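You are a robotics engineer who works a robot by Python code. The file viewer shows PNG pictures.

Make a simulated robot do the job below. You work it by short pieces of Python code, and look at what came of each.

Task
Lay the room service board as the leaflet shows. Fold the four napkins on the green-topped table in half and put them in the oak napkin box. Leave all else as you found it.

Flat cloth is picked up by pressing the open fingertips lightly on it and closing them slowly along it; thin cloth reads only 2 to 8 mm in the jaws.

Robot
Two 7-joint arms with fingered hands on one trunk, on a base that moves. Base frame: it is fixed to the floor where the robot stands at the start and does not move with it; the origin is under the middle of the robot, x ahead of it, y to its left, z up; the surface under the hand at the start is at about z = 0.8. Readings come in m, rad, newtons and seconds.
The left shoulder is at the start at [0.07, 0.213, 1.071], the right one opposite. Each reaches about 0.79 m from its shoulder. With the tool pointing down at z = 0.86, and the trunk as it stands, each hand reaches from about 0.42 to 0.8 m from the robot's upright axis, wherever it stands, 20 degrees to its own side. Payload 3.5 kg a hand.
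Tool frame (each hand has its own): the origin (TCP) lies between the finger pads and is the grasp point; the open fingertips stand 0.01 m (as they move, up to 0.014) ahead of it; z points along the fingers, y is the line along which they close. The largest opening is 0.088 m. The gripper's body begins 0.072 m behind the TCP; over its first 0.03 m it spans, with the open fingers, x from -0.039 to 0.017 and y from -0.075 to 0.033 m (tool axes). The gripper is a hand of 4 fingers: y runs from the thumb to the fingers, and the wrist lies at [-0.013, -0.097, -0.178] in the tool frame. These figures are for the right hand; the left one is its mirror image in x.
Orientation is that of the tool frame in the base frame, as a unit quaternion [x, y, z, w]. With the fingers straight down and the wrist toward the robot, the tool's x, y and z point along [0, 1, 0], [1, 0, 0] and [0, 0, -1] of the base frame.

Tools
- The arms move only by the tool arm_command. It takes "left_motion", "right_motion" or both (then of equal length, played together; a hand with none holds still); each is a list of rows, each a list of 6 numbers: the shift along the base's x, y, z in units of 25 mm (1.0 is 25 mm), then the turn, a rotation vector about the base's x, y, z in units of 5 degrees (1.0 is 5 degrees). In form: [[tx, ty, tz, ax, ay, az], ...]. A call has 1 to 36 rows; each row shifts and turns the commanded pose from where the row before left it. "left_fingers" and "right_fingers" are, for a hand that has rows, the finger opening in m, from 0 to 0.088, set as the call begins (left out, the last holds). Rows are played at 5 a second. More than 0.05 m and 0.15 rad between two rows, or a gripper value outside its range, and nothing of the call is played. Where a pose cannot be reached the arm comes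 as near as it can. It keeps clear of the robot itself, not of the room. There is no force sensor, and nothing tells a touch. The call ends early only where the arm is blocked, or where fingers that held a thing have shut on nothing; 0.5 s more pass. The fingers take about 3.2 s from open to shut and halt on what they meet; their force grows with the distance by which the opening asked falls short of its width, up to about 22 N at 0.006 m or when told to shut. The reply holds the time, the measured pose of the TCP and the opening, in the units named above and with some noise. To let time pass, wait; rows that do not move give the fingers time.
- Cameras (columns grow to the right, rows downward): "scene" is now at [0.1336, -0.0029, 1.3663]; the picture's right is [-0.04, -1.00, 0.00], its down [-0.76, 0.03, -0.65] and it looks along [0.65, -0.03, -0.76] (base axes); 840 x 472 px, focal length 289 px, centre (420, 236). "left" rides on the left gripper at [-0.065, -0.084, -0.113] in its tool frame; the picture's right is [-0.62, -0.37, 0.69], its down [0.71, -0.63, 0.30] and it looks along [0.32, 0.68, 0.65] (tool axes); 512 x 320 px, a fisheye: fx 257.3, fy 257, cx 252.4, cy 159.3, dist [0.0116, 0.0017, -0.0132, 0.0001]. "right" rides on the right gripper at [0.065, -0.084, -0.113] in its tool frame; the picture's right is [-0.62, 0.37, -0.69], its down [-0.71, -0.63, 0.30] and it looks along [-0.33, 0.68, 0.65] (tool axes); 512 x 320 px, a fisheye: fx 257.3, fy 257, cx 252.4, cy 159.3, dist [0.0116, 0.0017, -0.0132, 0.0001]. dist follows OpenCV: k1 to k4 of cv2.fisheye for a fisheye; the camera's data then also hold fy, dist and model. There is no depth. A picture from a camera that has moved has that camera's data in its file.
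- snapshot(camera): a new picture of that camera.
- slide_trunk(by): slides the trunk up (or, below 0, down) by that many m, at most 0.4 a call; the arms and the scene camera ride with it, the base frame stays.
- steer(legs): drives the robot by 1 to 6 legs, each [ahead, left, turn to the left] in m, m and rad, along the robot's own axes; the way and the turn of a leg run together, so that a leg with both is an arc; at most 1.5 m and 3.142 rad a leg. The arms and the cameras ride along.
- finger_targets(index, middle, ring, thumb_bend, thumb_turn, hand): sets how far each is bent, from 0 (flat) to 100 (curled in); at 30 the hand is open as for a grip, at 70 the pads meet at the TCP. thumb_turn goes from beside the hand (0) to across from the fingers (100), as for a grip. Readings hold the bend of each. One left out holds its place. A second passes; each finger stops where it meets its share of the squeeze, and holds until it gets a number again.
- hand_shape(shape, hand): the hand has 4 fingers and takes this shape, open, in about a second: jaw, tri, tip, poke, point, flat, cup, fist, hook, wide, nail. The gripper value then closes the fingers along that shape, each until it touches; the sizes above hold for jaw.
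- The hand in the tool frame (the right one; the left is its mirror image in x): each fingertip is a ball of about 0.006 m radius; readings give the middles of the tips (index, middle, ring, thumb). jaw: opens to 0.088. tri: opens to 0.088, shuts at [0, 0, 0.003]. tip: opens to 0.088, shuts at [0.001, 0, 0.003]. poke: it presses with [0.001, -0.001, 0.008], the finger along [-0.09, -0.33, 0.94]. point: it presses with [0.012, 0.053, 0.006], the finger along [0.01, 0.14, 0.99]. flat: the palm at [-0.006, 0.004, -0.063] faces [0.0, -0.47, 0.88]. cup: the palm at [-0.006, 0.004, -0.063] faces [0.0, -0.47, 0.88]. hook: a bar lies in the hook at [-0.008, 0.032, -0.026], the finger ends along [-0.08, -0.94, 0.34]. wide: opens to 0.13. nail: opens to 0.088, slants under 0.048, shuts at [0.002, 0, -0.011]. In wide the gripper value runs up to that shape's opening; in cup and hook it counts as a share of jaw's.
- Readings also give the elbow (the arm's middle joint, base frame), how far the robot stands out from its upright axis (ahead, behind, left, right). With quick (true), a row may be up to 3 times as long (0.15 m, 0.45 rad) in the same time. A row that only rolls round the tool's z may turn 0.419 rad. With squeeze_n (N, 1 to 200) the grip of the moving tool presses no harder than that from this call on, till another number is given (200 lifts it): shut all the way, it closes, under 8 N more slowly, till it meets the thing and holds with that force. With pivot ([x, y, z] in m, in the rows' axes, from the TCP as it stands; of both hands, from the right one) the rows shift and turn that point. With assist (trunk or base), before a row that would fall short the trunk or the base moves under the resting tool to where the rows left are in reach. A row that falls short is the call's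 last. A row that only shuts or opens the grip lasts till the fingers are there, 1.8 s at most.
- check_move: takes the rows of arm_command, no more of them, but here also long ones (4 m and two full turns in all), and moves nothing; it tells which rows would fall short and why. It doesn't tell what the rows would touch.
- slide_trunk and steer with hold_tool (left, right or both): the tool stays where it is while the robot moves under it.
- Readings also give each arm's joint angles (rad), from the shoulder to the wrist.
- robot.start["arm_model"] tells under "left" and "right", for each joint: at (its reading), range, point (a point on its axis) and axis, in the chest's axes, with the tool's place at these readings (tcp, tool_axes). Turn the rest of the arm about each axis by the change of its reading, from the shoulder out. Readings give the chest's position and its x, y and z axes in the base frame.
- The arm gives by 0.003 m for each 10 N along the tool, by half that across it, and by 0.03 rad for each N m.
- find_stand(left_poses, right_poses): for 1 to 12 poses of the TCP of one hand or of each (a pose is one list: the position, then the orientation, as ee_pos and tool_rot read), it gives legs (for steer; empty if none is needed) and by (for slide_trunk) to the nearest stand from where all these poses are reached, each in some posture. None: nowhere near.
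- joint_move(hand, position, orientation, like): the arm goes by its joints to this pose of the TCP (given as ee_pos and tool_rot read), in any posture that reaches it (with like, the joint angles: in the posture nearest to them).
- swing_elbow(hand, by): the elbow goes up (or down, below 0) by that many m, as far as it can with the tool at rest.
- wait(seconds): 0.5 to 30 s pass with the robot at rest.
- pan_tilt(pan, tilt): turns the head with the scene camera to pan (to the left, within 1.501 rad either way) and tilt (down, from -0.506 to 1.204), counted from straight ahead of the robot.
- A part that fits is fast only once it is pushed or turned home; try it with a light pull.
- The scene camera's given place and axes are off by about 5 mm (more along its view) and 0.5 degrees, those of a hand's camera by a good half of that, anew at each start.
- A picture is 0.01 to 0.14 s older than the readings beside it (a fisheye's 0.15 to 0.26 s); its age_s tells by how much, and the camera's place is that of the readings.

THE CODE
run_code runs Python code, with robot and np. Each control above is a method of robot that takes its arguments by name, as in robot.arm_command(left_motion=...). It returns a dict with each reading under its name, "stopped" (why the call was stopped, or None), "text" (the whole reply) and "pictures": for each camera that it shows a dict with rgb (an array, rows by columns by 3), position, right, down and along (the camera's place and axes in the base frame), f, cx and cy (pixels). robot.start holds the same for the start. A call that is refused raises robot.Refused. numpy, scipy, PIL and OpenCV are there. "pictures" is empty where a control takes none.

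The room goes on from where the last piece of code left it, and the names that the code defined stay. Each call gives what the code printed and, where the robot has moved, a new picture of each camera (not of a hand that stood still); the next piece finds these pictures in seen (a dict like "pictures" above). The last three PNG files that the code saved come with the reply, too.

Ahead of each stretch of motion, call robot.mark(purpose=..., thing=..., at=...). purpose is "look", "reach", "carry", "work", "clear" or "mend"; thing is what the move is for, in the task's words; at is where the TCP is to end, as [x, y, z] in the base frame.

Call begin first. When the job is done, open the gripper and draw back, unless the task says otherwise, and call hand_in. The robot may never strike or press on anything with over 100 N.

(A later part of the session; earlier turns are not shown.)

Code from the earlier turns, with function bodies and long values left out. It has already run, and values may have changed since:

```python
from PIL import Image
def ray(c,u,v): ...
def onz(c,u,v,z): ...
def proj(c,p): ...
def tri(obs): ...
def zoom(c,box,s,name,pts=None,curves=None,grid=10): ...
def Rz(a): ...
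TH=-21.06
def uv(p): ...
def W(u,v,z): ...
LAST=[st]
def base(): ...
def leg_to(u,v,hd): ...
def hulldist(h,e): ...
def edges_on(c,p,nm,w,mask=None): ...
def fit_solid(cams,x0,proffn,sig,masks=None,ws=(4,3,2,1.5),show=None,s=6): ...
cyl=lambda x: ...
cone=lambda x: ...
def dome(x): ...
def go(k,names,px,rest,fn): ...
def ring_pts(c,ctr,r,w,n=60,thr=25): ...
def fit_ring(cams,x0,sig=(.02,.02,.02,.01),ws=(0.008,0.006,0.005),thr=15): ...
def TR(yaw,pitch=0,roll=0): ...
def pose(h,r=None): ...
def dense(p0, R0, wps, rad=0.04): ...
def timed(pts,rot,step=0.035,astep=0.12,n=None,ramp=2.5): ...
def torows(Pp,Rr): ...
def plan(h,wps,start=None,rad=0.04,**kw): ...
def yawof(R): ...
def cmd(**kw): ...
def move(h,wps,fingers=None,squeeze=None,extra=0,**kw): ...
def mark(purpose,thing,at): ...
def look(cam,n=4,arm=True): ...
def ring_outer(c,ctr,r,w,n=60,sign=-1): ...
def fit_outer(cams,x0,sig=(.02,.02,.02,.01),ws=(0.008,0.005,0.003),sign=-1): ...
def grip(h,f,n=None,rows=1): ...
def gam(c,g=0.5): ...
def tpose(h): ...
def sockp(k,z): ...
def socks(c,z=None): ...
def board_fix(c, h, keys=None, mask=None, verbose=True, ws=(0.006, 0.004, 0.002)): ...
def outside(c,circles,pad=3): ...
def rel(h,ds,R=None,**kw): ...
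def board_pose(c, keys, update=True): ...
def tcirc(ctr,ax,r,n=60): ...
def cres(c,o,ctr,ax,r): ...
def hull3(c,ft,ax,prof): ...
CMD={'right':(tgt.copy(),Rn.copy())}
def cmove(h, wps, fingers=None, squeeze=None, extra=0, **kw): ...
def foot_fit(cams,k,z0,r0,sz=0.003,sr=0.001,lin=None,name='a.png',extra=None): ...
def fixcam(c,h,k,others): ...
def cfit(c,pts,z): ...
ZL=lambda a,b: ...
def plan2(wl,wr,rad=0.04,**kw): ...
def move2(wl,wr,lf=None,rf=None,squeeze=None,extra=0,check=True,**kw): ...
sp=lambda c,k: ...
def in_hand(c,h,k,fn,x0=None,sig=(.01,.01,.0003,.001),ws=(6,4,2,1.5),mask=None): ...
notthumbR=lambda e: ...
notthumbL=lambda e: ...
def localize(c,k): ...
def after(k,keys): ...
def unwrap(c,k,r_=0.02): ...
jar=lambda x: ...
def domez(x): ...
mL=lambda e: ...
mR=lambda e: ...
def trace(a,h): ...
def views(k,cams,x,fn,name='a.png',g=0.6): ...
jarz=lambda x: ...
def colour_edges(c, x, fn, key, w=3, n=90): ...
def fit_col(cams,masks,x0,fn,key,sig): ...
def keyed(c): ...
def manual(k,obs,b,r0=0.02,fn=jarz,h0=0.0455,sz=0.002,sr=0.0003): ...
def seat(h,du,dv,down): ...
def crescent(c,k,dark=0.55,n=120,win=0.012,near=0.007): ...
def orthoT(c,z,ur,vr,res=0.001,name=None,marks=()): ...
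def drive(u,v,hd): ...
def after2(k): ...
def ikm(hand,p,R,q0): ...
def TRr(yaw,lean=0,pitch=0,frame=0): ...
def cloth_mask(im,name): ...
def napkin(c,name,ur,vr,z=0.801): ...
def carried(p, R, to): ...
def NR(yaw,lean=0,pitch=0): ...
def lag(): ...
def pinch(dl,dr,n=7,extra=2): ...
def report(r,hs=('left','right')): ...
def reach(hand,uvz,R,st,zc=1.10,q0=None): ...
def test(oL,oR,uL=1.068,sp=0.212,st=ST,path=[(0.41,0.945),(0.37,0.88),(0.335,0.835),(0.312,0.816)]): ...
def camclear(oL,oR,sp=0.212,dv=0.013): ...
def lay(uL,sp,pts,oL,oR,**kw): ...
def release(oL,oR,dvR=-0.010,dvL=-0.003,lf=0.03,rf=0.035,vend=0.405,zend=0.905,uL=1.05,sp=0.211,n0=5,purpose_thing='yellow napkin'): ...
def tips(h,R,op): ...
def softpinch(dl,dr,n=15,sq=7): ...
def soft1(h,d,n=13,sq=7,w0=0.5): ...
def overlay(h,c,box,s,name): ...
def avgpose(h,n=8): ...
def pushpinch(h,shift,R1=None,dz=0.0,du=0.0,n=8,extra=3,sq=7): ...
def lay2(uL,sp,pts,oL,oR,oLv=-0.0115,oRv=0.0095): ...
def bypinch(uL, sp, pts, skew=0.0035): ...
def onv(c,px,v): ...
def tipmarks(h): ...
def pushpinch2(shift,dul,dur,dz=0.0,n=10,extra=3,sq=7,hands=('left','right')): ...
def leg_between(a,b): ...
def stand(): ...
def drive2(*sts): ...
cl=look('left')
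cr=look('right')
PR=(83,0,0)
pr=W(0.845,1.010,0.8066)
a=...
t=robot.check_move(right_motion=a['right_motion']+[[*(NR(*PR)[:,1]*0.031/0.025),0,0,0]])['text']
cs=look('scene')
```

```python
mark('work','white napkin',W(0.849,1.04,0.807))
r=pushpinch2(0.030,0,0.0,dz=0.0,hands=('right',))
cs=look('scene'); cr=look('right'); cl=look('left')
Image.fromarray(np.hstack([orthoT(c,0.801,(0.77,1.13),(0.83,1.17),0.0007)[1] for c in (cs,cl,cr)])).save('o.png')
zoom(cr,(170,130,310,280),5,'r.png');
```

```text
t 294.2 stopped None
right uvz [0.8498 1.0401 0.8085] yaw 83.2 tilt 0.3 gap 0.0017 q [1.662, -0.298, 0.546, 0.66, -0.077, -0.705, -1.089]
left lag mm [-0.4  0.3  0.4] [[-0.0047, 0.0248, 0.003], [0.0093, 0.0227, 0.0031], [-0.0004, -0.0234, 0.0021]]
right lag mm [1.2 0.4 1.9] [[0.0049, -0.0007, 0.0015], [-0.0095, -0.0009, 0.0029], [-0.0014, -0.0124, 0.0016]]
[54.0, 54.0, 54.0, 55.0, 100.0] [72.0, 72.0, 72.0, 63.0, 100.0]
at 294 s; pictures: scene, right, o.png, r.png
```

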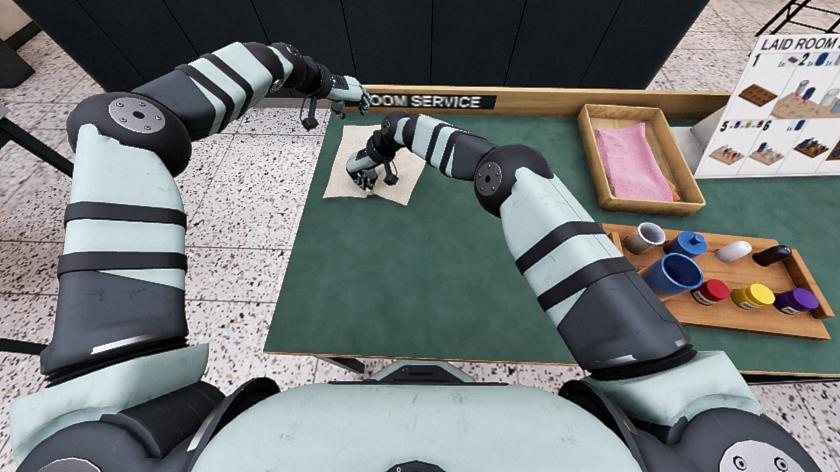

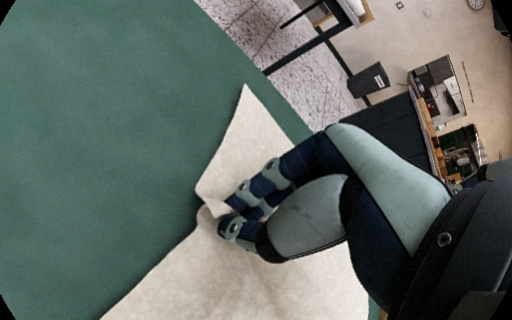

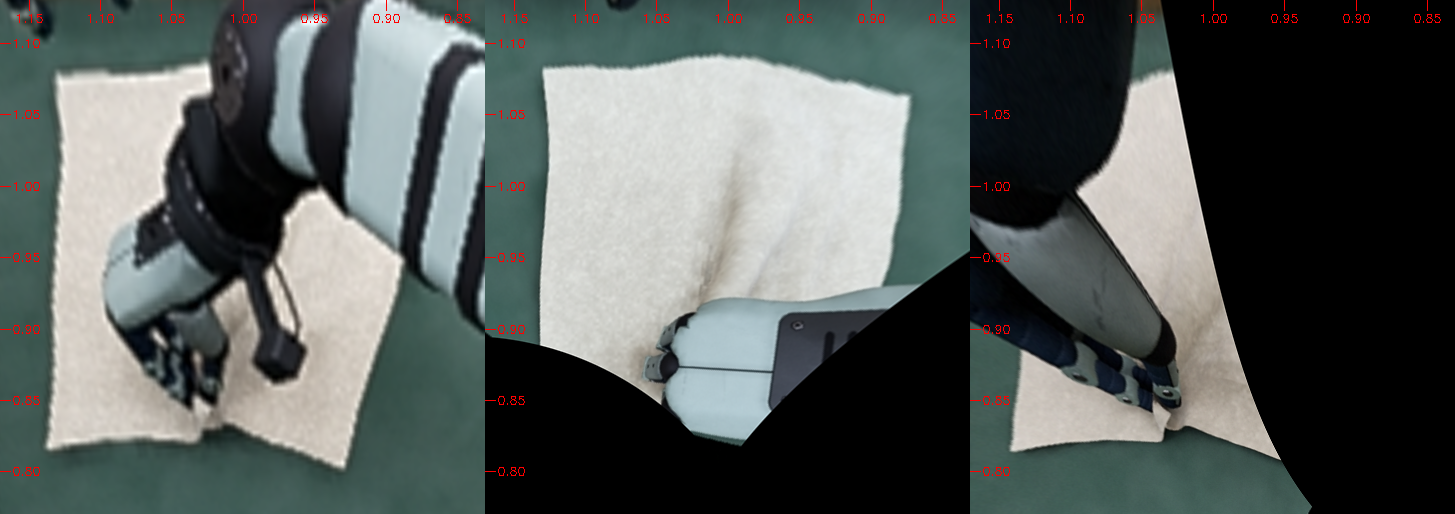

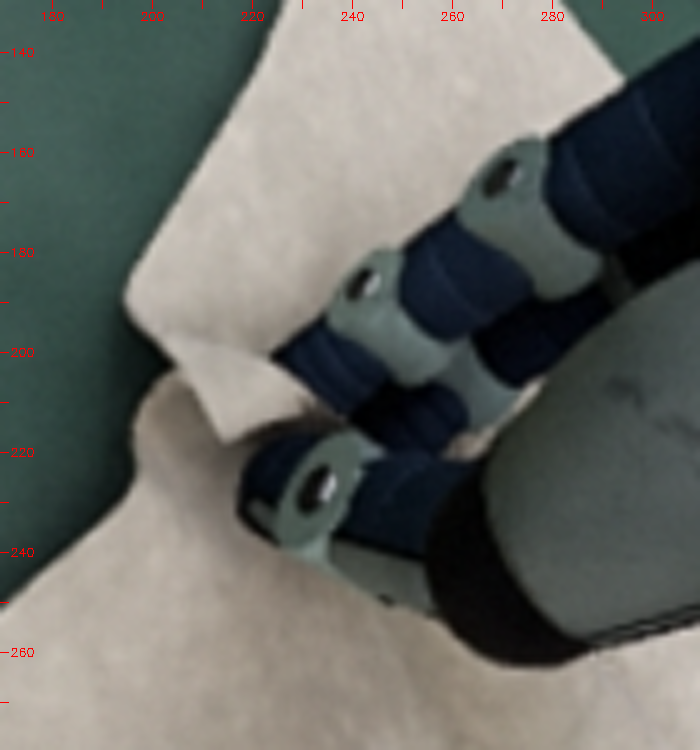

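```python
p0=CMD['right'][0]; pr=W(0.662,1.005,0.838); pl=W(0.882,1.015,0.845); PL=(-86,0,0)
save=dict(CMD); CMD['right']=(p0+[0,0,0.002],CMD['right'][1])
a=plan2([(W(0.93,1.04,0.90),None,0.04),(pl,NR(*PL))],[(p0+W(-0.012,-0.002,0.028),None,0.02),(pr,NR(83,0,0))],step=0.018,ramp=3); CMD.update(save)
a['right_motion']=[[0,0,0.001/0.025,0,0,0]]*2+a['right_motion']; a['left_motion']=[[0]*6]*2+a['left_motion']
t=robot.check_move(**a)['text']; print(t[:200]); assert t.startswith('every row')
mark('work','white napkin',pr)
r=cmd(right_fingers=0.0,left_fingers=0.045,squeeze_n=12,**a)
if not r['stopped']: CMD['right']=(pr,NR(83,0,0)); CMD['left']=(pl,NR(*PL))
lag()
cs=look('scene'); cr=look('right'); cl=look('left')
Image.fromarray(np.hstack([orthoT(c,0.801,(0.58,0.96),(0.83,1.17),0.0007)[1] for c in (cs,cl,cr)])).save('o.png')
zoom(cs,(290,130,450,280),6,'s.png',pts=list(proj(cs,tipmarks('left'))));
```

```text
every row is in reach
left fingertips at the last pose, as now bent (base frame): [[1.175, 0.611, 0.842], [1.189, 0.608, 0.842], [1.202, 0.603, 0.845], [1.194, 0.656, 0.843]]
right fingertips at the l
t 298.5 stopped None
left uvz [0.8821 1.0149 0.8449] yaw -86.0 tilt 0.2 gap 0.0437 q [1.806, 0.305, 0.705, 0.942, 0.188, -0.967, -1.778]
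right uvz [0.6628 1.005  0.8387] yaw 82.9 tilt 0.2 gap 0.0 q [2.175, -0.115, 0.684, 1.862, -0.037, -0.012, -0.991]
left lag mm [ 0.1 -0.1 -0.1] [[-0.0057, 0.0281, 0.0029], [0.0089, 0.0282, 0.0031], [0.0008, -0.0287, 0.0022]]
right lag mm [ 0.8 -0.   0.7] [[0.0058, -0.0015, 0.0024], [-0.0096, -0.001, 0.0033], [-0.0003, -0.0124, 0.0025]]
at 299 s; pictures: scene, right, left, o.png, s.png
```

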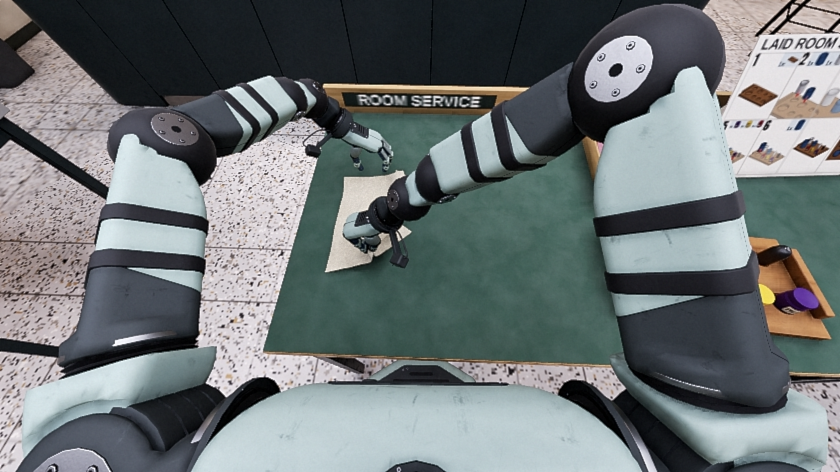

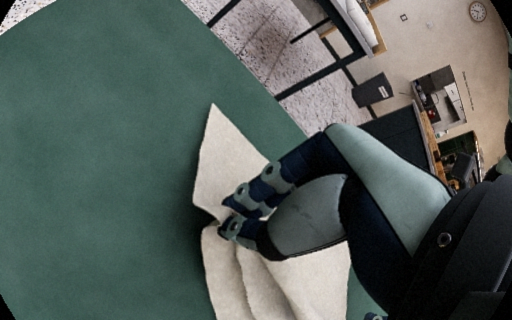

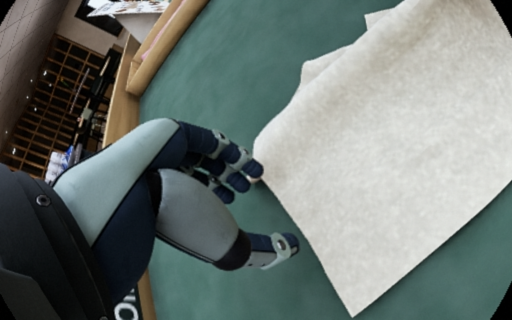

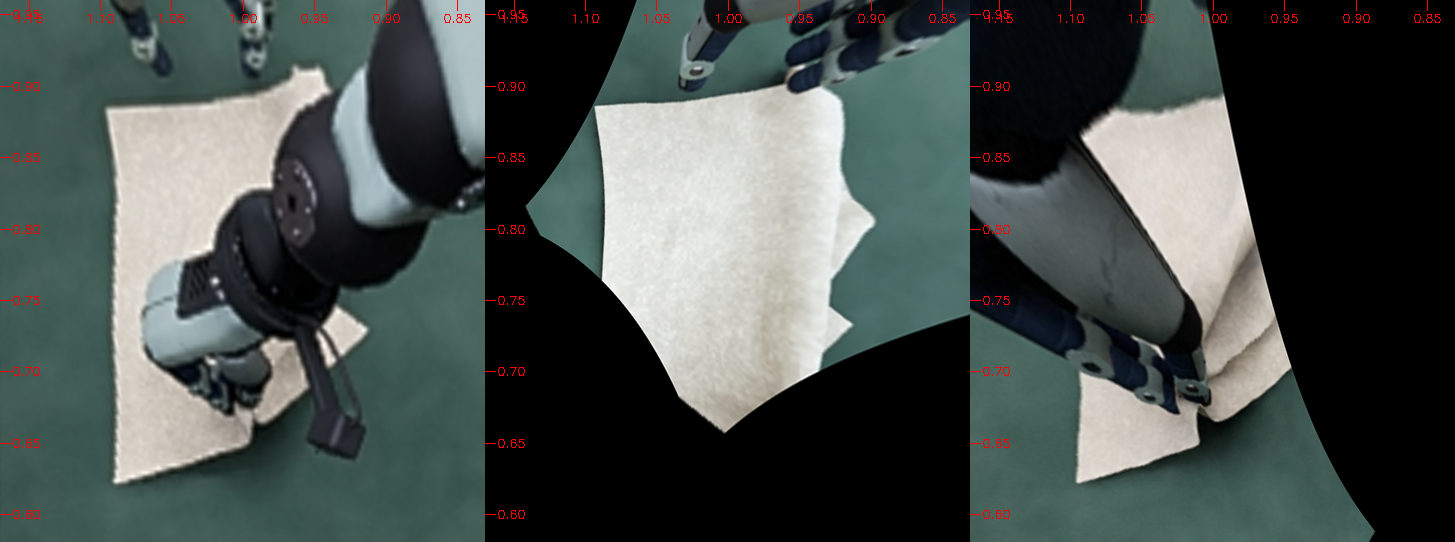

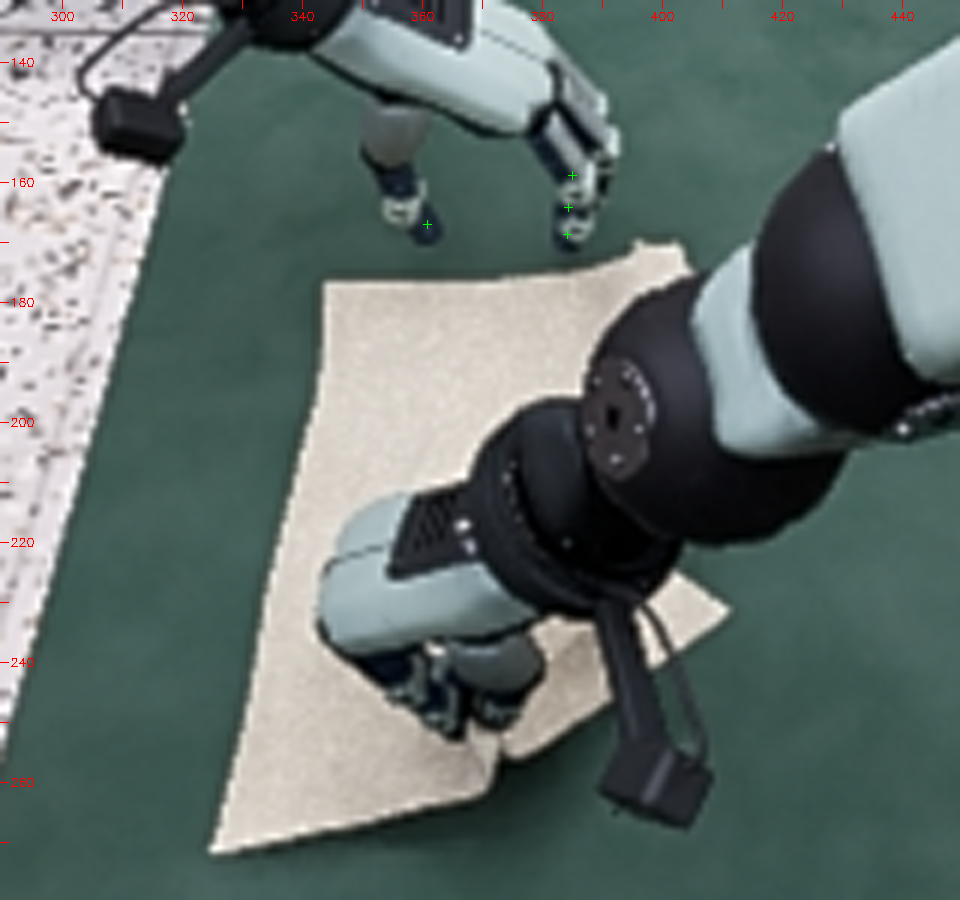

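```python
cs=look('scene',8); cl=look('left',8); cr=look('right',8)
def contrast(c,lo,hi):
    d=dict(c); d['rgb']=np.clip((c['rgb'].astype(float)-lo)*255/(hi-lo),0,255).astype(np.uint8); return d
zoom(contrast(cl,60,245),(220,0,450,220),5,'l.png'); zoom(contrast(cr,40,230),(180,190,400,320),5,'r.png'); zoom(contrast(cs,60,250),(370,155,420,195),20,'s.png',grid=5);
```

```text
at 299 s; pictures: l.png, r.png, s.png
```

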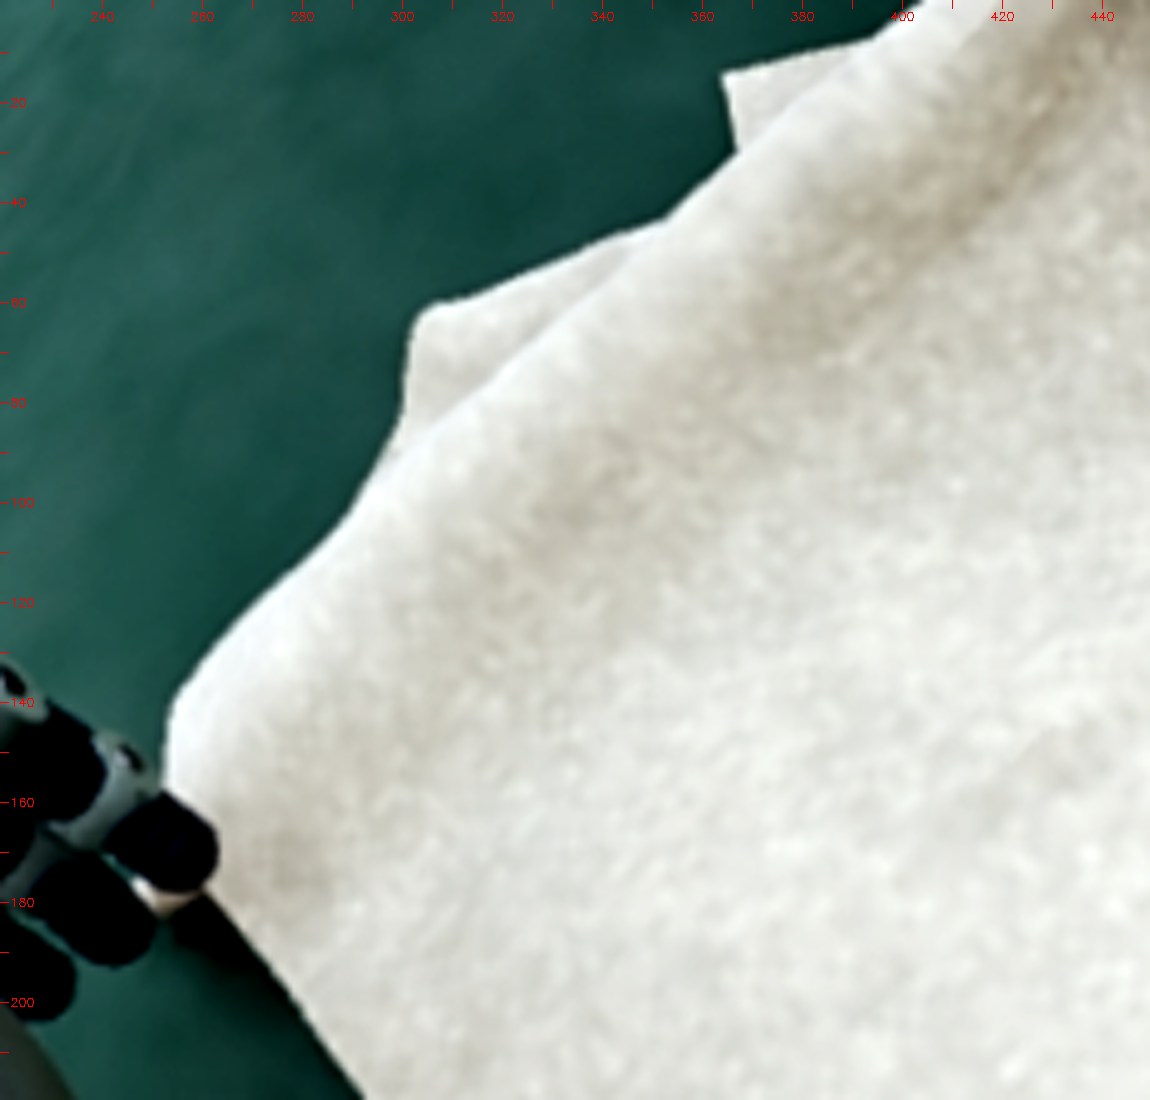

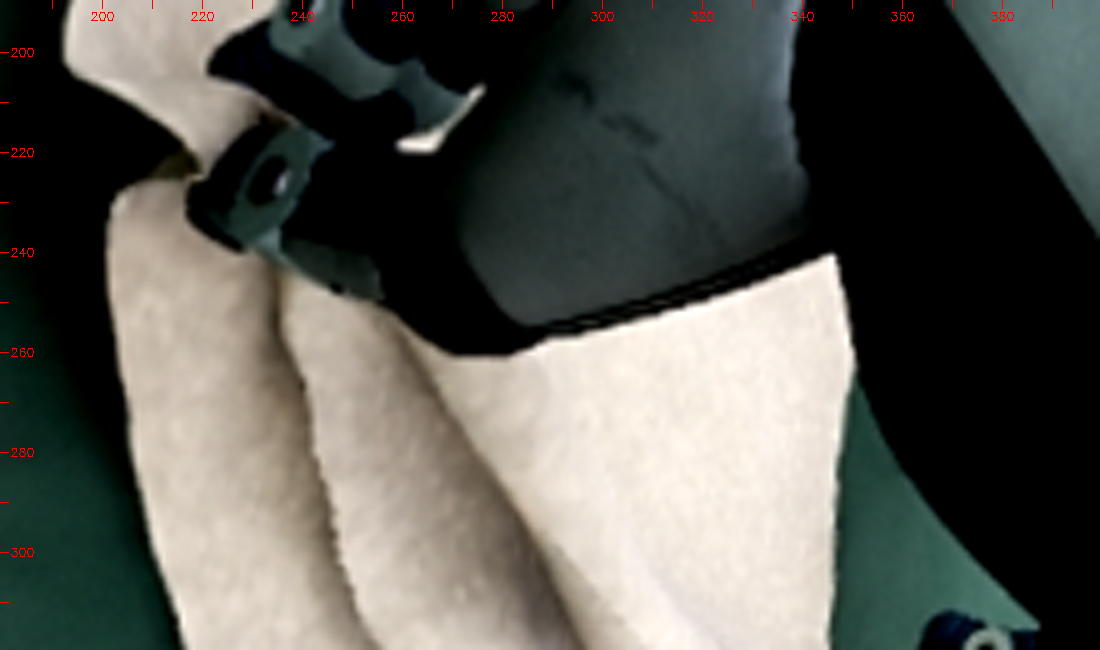

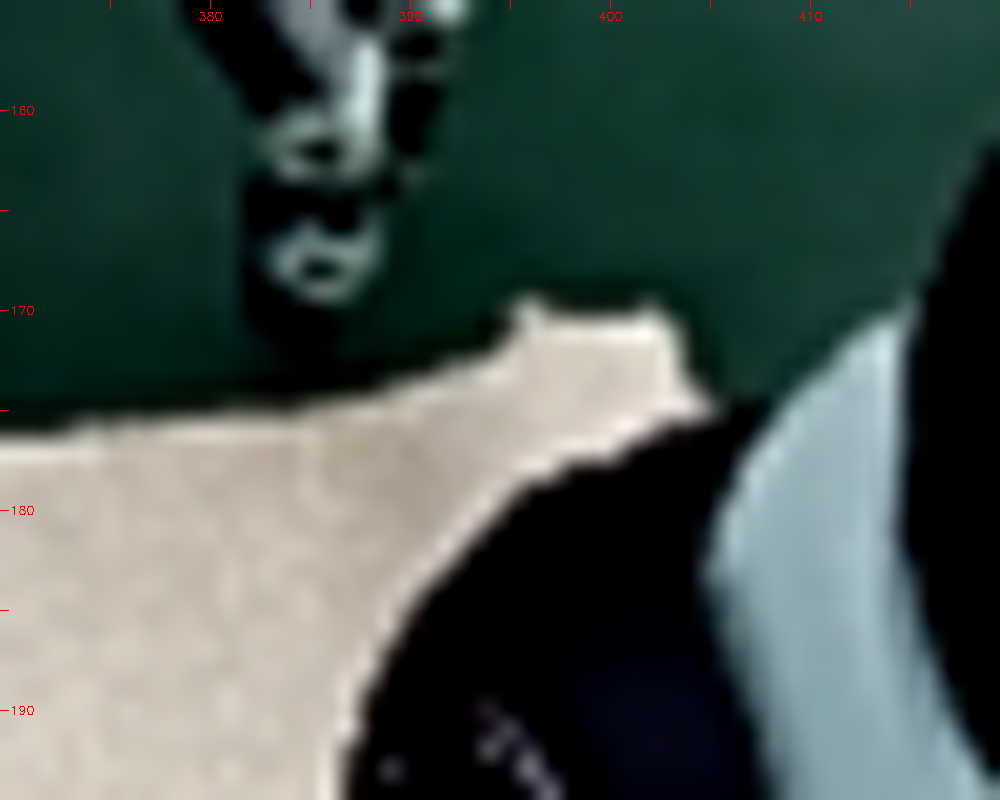

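```python
def subedge_col(c,x,y0,y1):
    g=c['rgb'][:,:,0].astype(float)[y0:y1,x]; th=(g[:2].mean()+g[-2:].mean())/2; k=np.argmax(g>th); return y0+k-1+(th-g[k-1])/(g[k]-g[k-1])
SE=np.array([(x,subedge_col(cs,x,174 if x<380 else (173 if x<390 else 167),181 if x<392 else 177)) for x in list(range(344,395))+[398,399,400,401,402]])
def subedge_row(c,y,x0,x1):
    g=c['rgb'][:,:,0].astype(float)[y,x0:x1]; th=(g[:2].mean()+g[-2:].mean())/2; k=np.argmax(g>th); return x0+k-1+(th-g[k-1])/(g[k]-g[k-1])
LE=[]
for y in range(314,179,-6):
    xg=np.interp(y,[178,214,250,317],[260,292,313,352]); LE.append((subedge_row(cl,y,int(xg-7),int(xg+8)),y))
LE+=[(260,178),(255,167),(252.3,155),(252.5,147),(254.5,139)]
def match(px):
    d=ray(cl,*px); o=cl['position']; zs=np.linspace(0.79,0.85,241); P=o+np.outer((zs-o[2])/d[2],d); q=proj(cs,P)
    e=q[:,1]-np.interp(q[:,0],SE[:,0],SE[:,1]); k=np.argmin(abs(e)); return P[k],q[k]
s=0; prev=None
for px in LE:
    P,q=match(px); s+=0 if prev is None else np.linalg.norm(P-prev); prev=P
    print(np.round(px,1),uv(P).round(4),P[2].round(4),q.round(1),round(s,4))
o=tri([(cs,343.4,176.6),(cl,352,317)]); print('corner',uv(o[0]),o)
o=tri([(cs,395.7,169.3),(cl,246,176)]); print('tucked',uv(o[0]),o)
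o=tri([(cs,411.5,231.5),(cl,364,14.5)]); print('near right',uv(o[0]),o)
```

```text
[348.7 314. ] [0.8888 1.0908] 0.7968 [346.3 176.4] 0
[345.9 308. ] [0.8883 1.0863] 0.7975 [347.9 176.4] 0.0046
[342.4 302. ] [0.8886 1.0816] 0.7975 [349.8 176.4] 0.0093
[338.7 296. ] [0.8893 1.0767] 0.797 [351.7 176.4] 0.0142
[335.4 290. ] [0.8893 1.072 ] 0.7972 [353.5 176.3] 0.0189
[331.9 284. ] [0.8897 1.0672] 0.797 [355.4 176.3] 0.0238
[328.4 278. ] [0.8901 1.0623] 0.7968 [357.3 176.3] 0.0287
[324.7 272. ] [0.8911 1.057 ] 0.7958 [359.5 176.4] 0.0341
[322.3 266. ] [0.8897 1.0529] 0.7975 [360.8 176.4] 0.0388
[319. 260.] [0.89   1.0479] 0.7972 [362.8 176.4] 0.0438
[315.5 254. ] [0.8902 1.0428] 0.7975 [364.7 176.4] 0.0489
[312. 248.] [0.8906 1.0375] 0.7972 [366.8 176.4] 0.0542
[308.7 242. ] [0.8907 1.0323] 0.7972 [368.8 176.4] 0.0594
[304.3 236. ] [0.8921 1.0262] 0.7965 [371.3 176.3] 0.0658
[300.4 230. ] [0.8919 1.0211] 0.798 [373.2 176. ] 0.0711
[295.9 224. ] [0.8926 1.0152] 0.7988 [375.4 175.7] 0.077
[291.6 218. ] [0.8935 1.009 ] 0.7988 [377.9 175.5] 0.0833
[287. 212.] [0.8947 1.0023] 0.7988 [380.5 175.2] 0.0901
[282.6 206. ] [0.8968 0.9944] 0.797 [383.7 175.2] 0.0984
[278.7 200. ] [0.896  0.9895] 0.7998 [385.4 174.8] 0.1041
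[274.1 194. ] [0.8968 0.9828] 0.8008 [388.  174.4] 0.1109
[269.3 188. ] [0.8963 0.9779] 0.8045 [389.8 173.6] 0.1172
[264.5 182. ] [0.896  0.9726] 0.8078 [391.7 172.9] 0.1234
[260 178] [0.8978 0.9667] 0.8085 [394.  172.2] 0.1295
[255 167] [0.8927 0.962 ] 0.817 [395.4 171.6] 0.1405
[252.3 155. ] [0.8848 0.9597] 0.8262 [395.8 171.4] 0.1528
[252.5 147. ] [0.8782 0.9604] 0.8325 [395.1 171.7] 0.162
[254.5 139. ] [0.8704 0.963 ] 0.8388 [393.5 172.4] 0.1723
corner [0.8831 1.0946] (array([1.2174, 0.7042, 0.8038]), [np.float64(0.001513001320097212), np.float64(0.001513001320097006)])
tucked [0.903 0.962] (array([1.1884, 0.5733, 0.816 ]), [np.float64(0.0014669642445398303), np.float64(0.0014669642445397557)])
near right [0.7314 0.9113] (array([1.01  , 0.5876, 0.7986]), [np.float64(0.0012068648040995777), np.float64(0.001206864804099681)])
at 299 s; pictures: none, as the robot has not moved
```

```python
p1=W(0.867,1.021,0.8068); p2=W(0.8625,1.050,0.8068); p3=W(0.851,1.078,0.8068); p4=W(0.866,1.032,0.824)
mark('mend','white napkin',p3)
s0=CMD['left']
def rowsfor(h,wps,**kw):
    s=CMD[h]; rows=torows(*timed(*dense(s[0],s[1],wps,0.01),**kw)); Rl=[w[1] for w in wps if w[1] is not None]
    CMD[h]=(np.array(wps[-1][0]),Rl[-1] if Rl else s[1]); return rows
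rows=rowsfor('left',[(p1+[0,0,0.015],NR(-88,0,0),0.012),(p1,None)],n=5)
rows+=rowsfor('left',[(p2,NR(-80,0,0),0.02),(p3,NR(-72,0,0))],n=9,ramp=1.5)
rows+=rowsfor('left',[(p3+W(0.001,-0.002,0.016),None,0.01),(p4,NR(-82,0,0))],n=6,ramp=1.5)
t=robot.check_move(left_motion=rows)['text']; print(t[:200])
if not t.startswith('every row'): CMD['left']=s0; raise Exception
r=cmd(left_motion=rows); lag()
cs=look('scene'); cr=look('right'); cl=look('left')
Image.fromarray(np.hstack([orthoT(c,0.801,(0.58,0.96),(0.85,1.19),0.0007)[1] for c in (cs,cl,cr)])).save('o.png')
zoom(contrast(cs,40,250),(290,130,450,280),6,'s.png',pts=list(proj(cs,tipmarks('left')))); zoom(contrast(cl,60,245),(220,0,512,320),3,'l.png');
```

```text
every row is in reach
left fingertips at the last pose, as now bent (base frame): [[1.167, 0.628, 0.821], [1.18, 0.625, 0.821], [1.194, 0.621, 0.824], [1.184, 0.683, 0.822]]
t 302.9 stopped None
left uvz [0.8656 1.0315 0.8242] yaw -82.2 tilt 0.1 gap 0.0454 q [1.819, 0.398, 0.71, 1.096, 0.202, -0.834, -1.782]
left lag mm [-0.4 -0.5  0.2] [[-0.0057, 0.0281, 0.0029], [0.0092, 0.029, 0.0024], [0.0003, -0.03, 0.003]]
right lag mm [ 0.8 -0.   0. ] [[0.0058, -0.0015, 0.0024], [-0.0096, -0.001, 0.0033], [-0.0003, -0.0124, 0.0025]]
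at 303 s; pictures: scene, left, o.png, s.png, l.png
```

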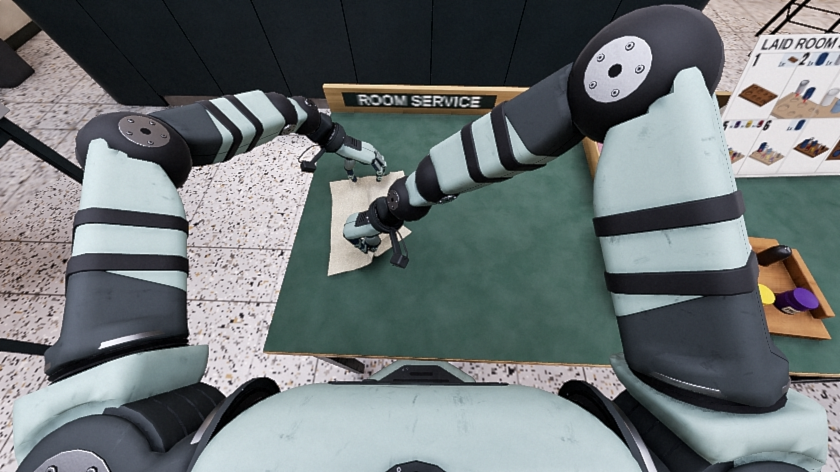

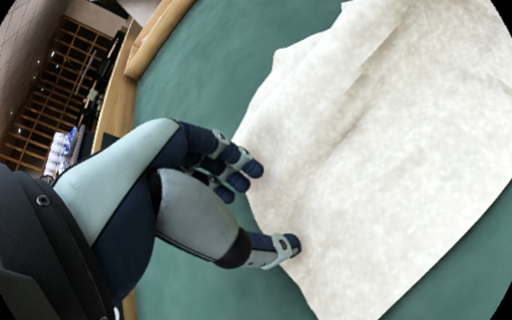

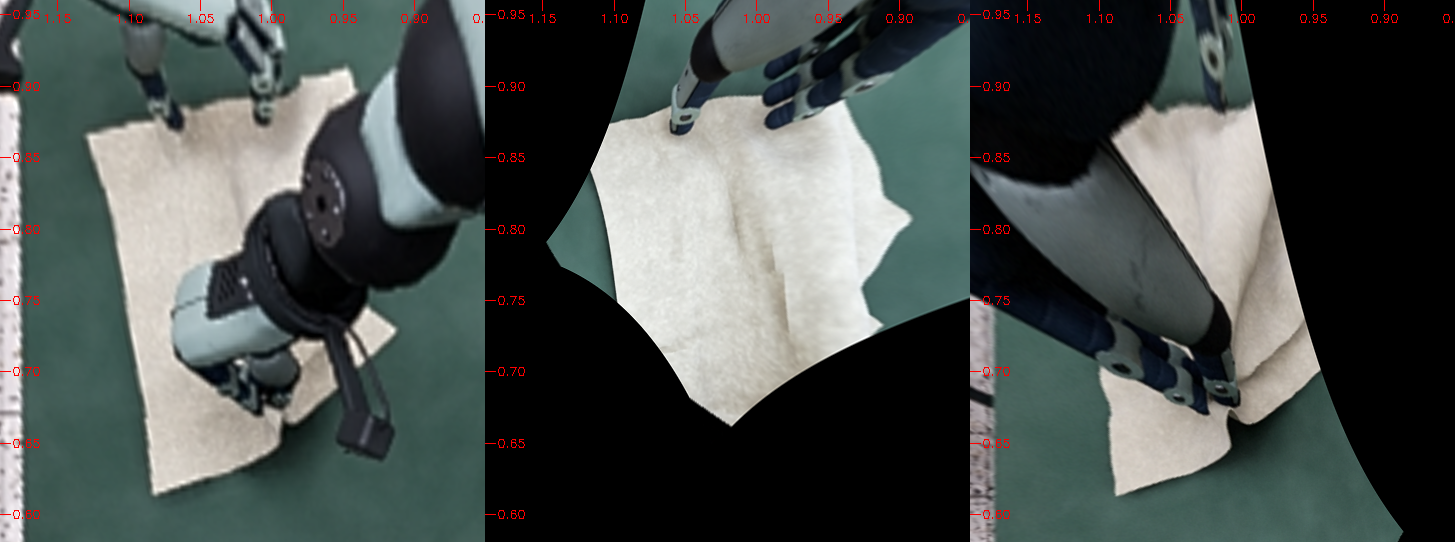

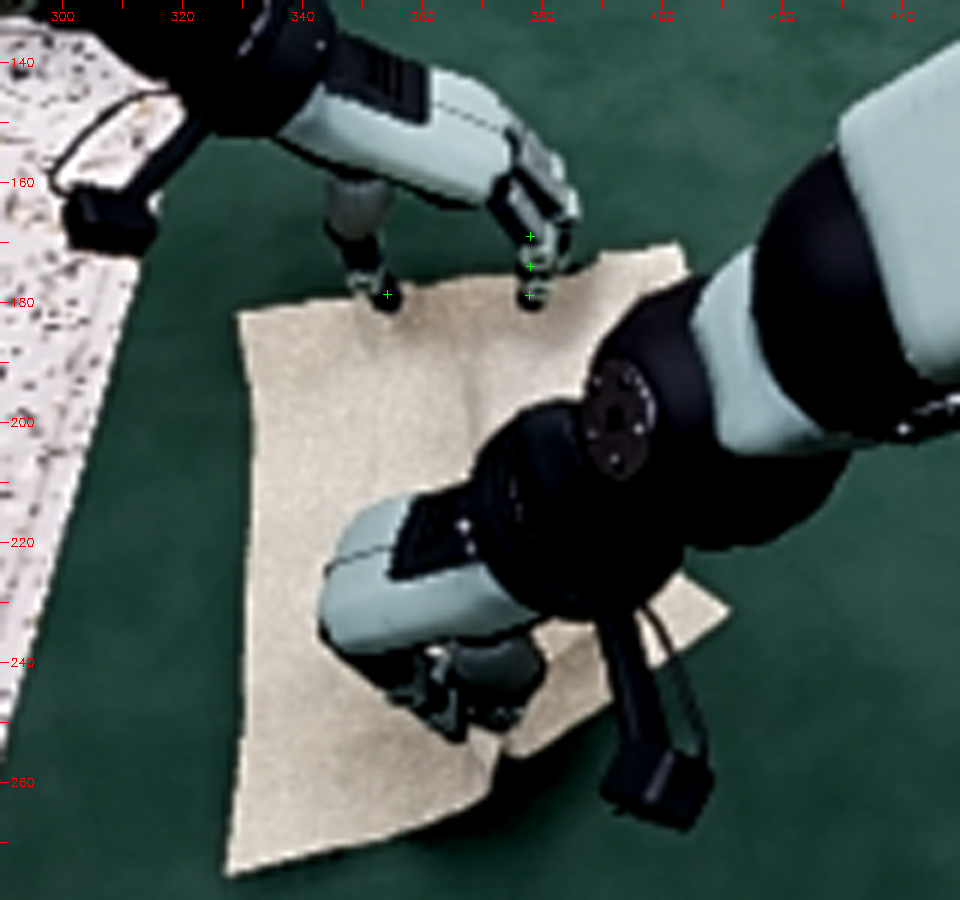

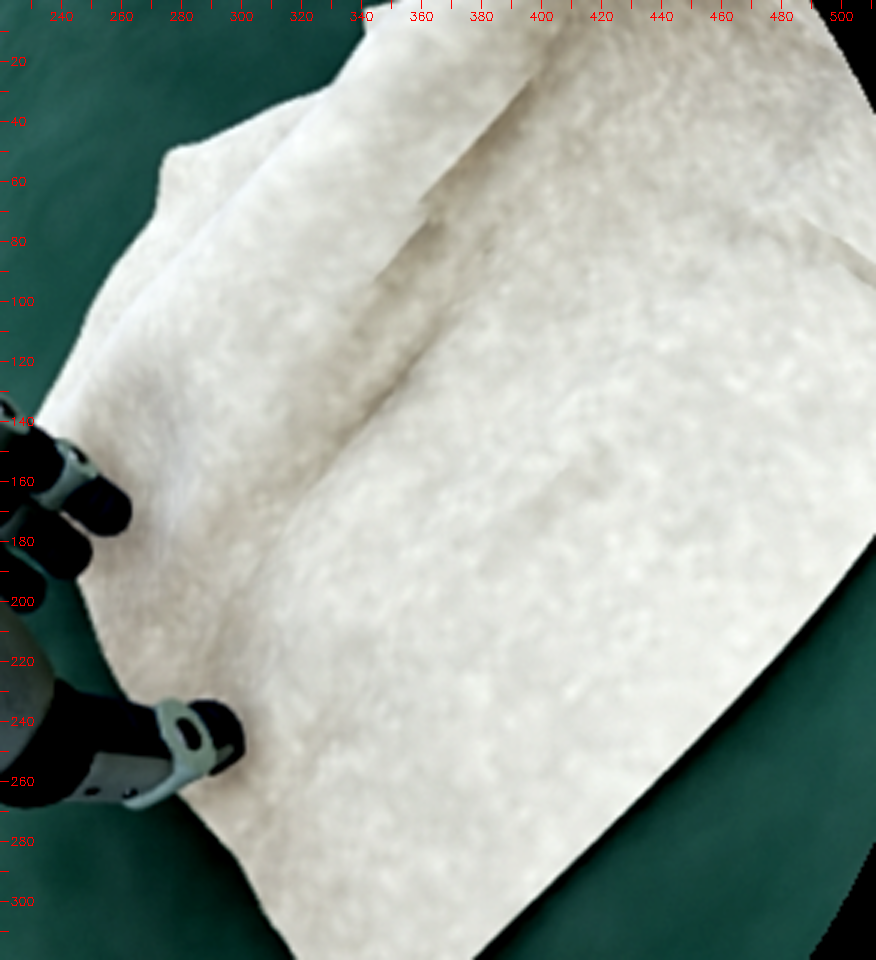

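```python
cs=look('scene',8); cl=look('left',8)
SE=np.array([(x,subedge_col(cs,x,int(np.interp(x,[330,386],[182,175]))-3,int(np.interp(x,[330,386],[182,175]))+4)) for x in list(range(331,347))+list(range(359,374))+list(range(384,388))])
print(SE.round(1).tolist())
LE=[(subedge_row(cl,y,int(np.interp(y,[195,215,232,268,285,318],[246,253,262,281,297,317]))-8,int(np.interp(y,[195,215,232,268,285,318],[246,253,262,281,297,317]))+8),y) for y in list(range(318,268,-6))+list(range(228,194,-5))]
o=tri([(cs,329.3,181.8),(cl,0,0)]) if False else None
prev=onz(cs,329.4,181.8,0.800); s=0; print('corner',uv(prev))
for px in LE:
    P,q=match(px); s+=np.linalg.norm(P-prev); prev=P
    print(np.round(px,1),uv(P).round(4),P[2].round(4),q.round(1),round(s,4))
zoom(contrast(cs,40,250),(320,160,415,200),12,'s.png',grid=5); zoom(contrast(cl,60,245),(215,110,345,320),5,'l.png',pts=LE);
```

```text
[[331.0, 181.3], [332.0, 181.3], [333.0, 181.2], [334.0, 180.8], [335.0, 180.6], [336.0, 180.4], [337.0, 180.3], [338.0, 180.3], [339.0, 180.3], [340.0, 180.2], [341.0, 179.6], [342.0, 179.4], [343.0, 179.4], [344.0, 179.4], [345.0, 179.4], [346.0, 179.3], [359.0, 177.2], [360.0, 177.3], [361.0, 177.2], [362.0, 176.9], [363.0, 176.4], [364.0, 176.3], [365.0, 176.2], [366.0, 175.8], [367.0, 175.6], [368.0, 175.6], [369.0, 175.5], [370.0, 175.5], [371.0, 175.4], [372.0, 175.5], [373.0, 175.4], [384.0, 175.8], [385.0, 175.5], [386.0, 175.1], [387.0, 174.4]]
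corner [0.8662 1.1296]
[317.4 318. ] [0.8752 1.1022] 0.799 [340.8 179.7] 0.0288
[313.7 312. ] [0.8751 1.098 ] 0.8005 [342.3 179.4] 0.0333
[309.2 306. ] [0.8799 1.093 ] 0.7952 [345.  179.4] 0.0419
[306. 300.] [0.8796 1.0888] 0.7965 [346.5 179.2] 0.0463
[302.7 294. ] [0.8793 1.0847] 0.798 [348. 179.] 0.0507
[299.6 288. ] [0.8787 1.0806] 0.7998 [349.3 178.7] 0.0552
[294.9 282. ] [0.8812 1.0755] 0.7985 [351.6 178.4] 0.061
[289.5 276. ] [0.8852 1.0696] 0.7958 [354.3 178. ] 0.0687
[284.2 270. ] [0.8892 1.0635] 0.7932 [357.1 177.5] 0.0764
[259.4 228. ] [0.8936 1.0282] 0.798 [370.6 175.4] 0.1123
[256.8 223. ] [0.8964 1.0218] 0.7952 [373.3 175.4] 0.1198
[254.2 218. ] [0.9012 1.0135] 0.79 [377.  175.4] 0.1307
[252.2 213. ] [0.9015 1.0086] 0.79 [378.8 175.4] 0.1357
[250.5 208. ] [0.9015 1.0038] 0.79 [380.7 175.5] 0.1405
[249. 203.] [0.9014 0.9989] 0.79 [382.5 175.6] 0.1453
[247.1 198. ] [0.9016 0.9937] 0.79 [384.5 175.6] 0.1506
at 303 s; pictures: s.png, l.png
```

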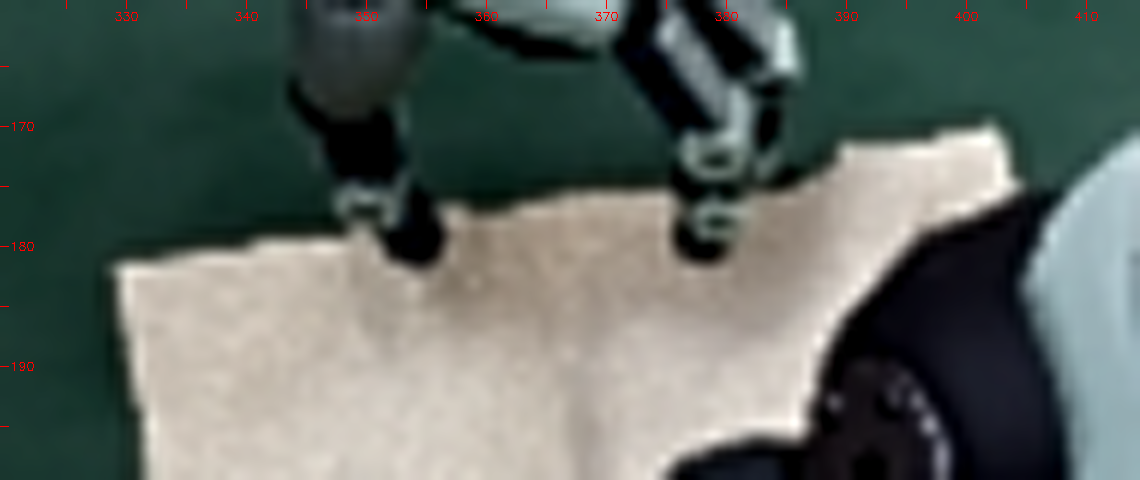

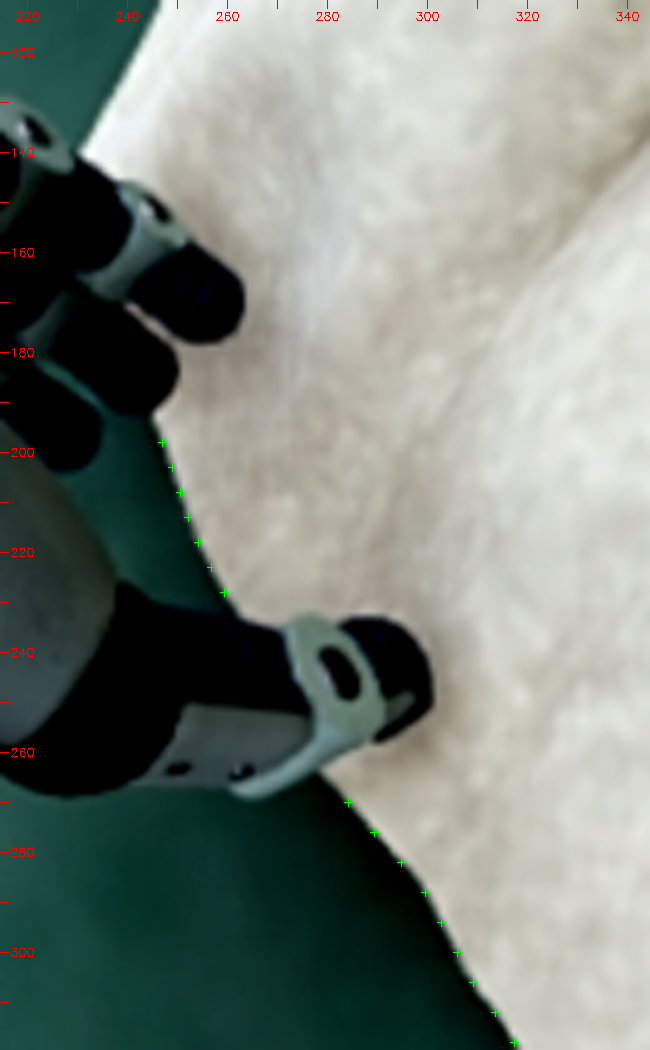

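```python
pl=W(0.870,1.0025,0.8066)
mark('reach','white napkin',pl)
r=cmove('left',[(pl+[0,0,0.016],NR(-88,0,0),0.01),(pl,None)],fingers=0.04,n=5,extra=1); lag()
cs=look('scene'); cl=look('left')
Image.fromarray(np.hstack([orthoT(c,0.803,(0.76,0.96),(0.88,1.16),0.0004)[1] for c in (cs,cl)])).save('o.png')
```

```text
t 304.4 stopped None
left uvz [0.8692 1.0022 0.8098] yaw -87.8 tilt 0.2 gap 0.039 q [1.745, 0.293, 0.703, 0.967, 0.159, -0.911, -1.805]
left lag mm [-0.8 -0.3  3.2] [[-0.0046, 0.0255, 0.0035], [0.0087, 0.0258, 0.0032], [-0.0006, -0.0272, 0.0028]]
right lag mm [ 0.3 -0.2  0.3] [[0.0058, -0.0015, 0.0024], [-0.0096, -0.001, 0.0033], [-0.0003, -0.0124, 0.0025]]
at 304 s; pictures: scene, left, o.png
```

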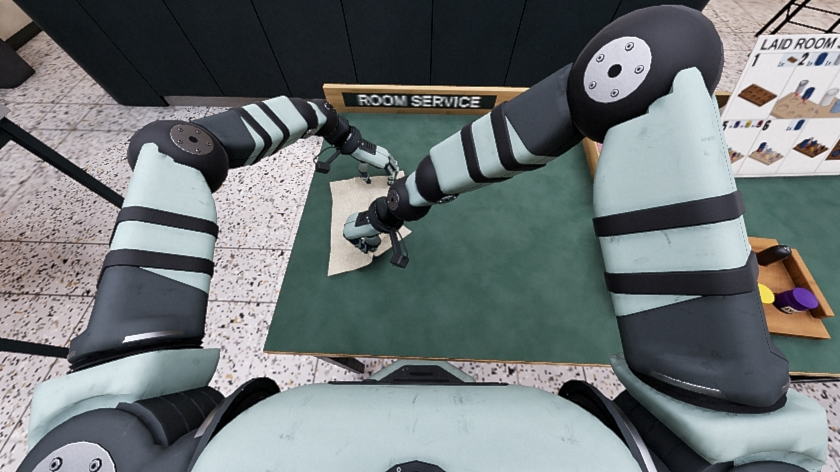

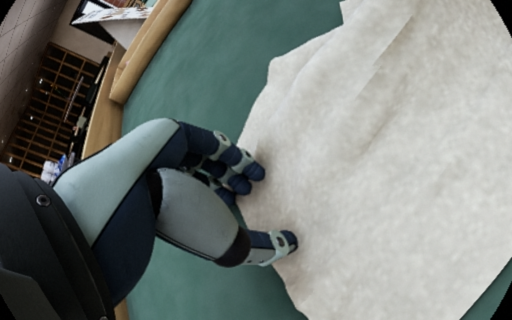

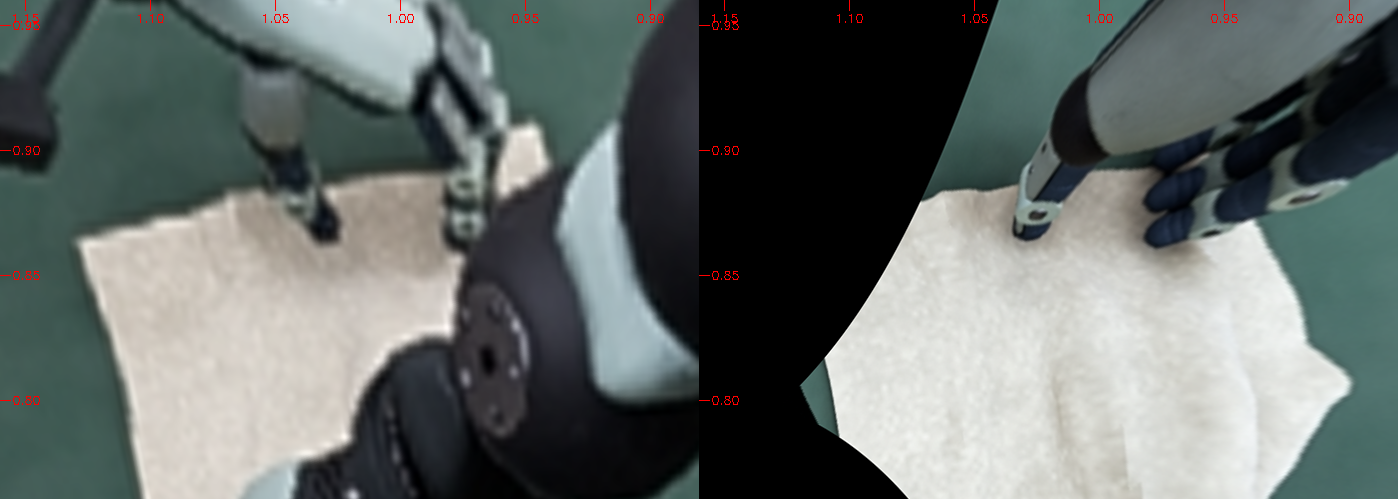

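```python
mark('work','white napkin',W(0.865,0.976,0.807))
r=pushpinch('left',0.027,NR(-88,0,0.5),dz=0.0005,du=-0.006,n=9,extra=3)
cs=look('scene'); cl=look('left')
Image.fromarray(np.hstack([orthoT(c,0.803,(0.76,0.96),(0.88,1.16),0.0004)[1] for c in (cs,cl)])).save('o.png')
zoom(contrast(cl,20,245),(200,110,360,290),5,'l.png');
```

```text
t 307.0 stopped None
left uvz [0.8646 0.9763 0.8094] yaw -87.8 tilt 0.5 gap 0.0 q [1.754, 0.265, 0.723, 1.011, 0.162, -0.857, -1.773]
left lag mm [-0.3  0.8  2.3] [[-0.0034, -0.0038, 0.0011], [0.0106, -0.0006, 0.0029], [-0.0001, -0.0147, 0.0018]]
right lag mm [ 0.5 -0.1  0.2] [[0.0058, -0.0015, 0.0024], [-0.0096, -0.001, 0.0033], [-0.0003, -0.0124, 0.0025]]
[72.0, 72.0, 72.0, 62.0, 100.0]
at 307 s; pictures: scene, left, o.png, l.png
```

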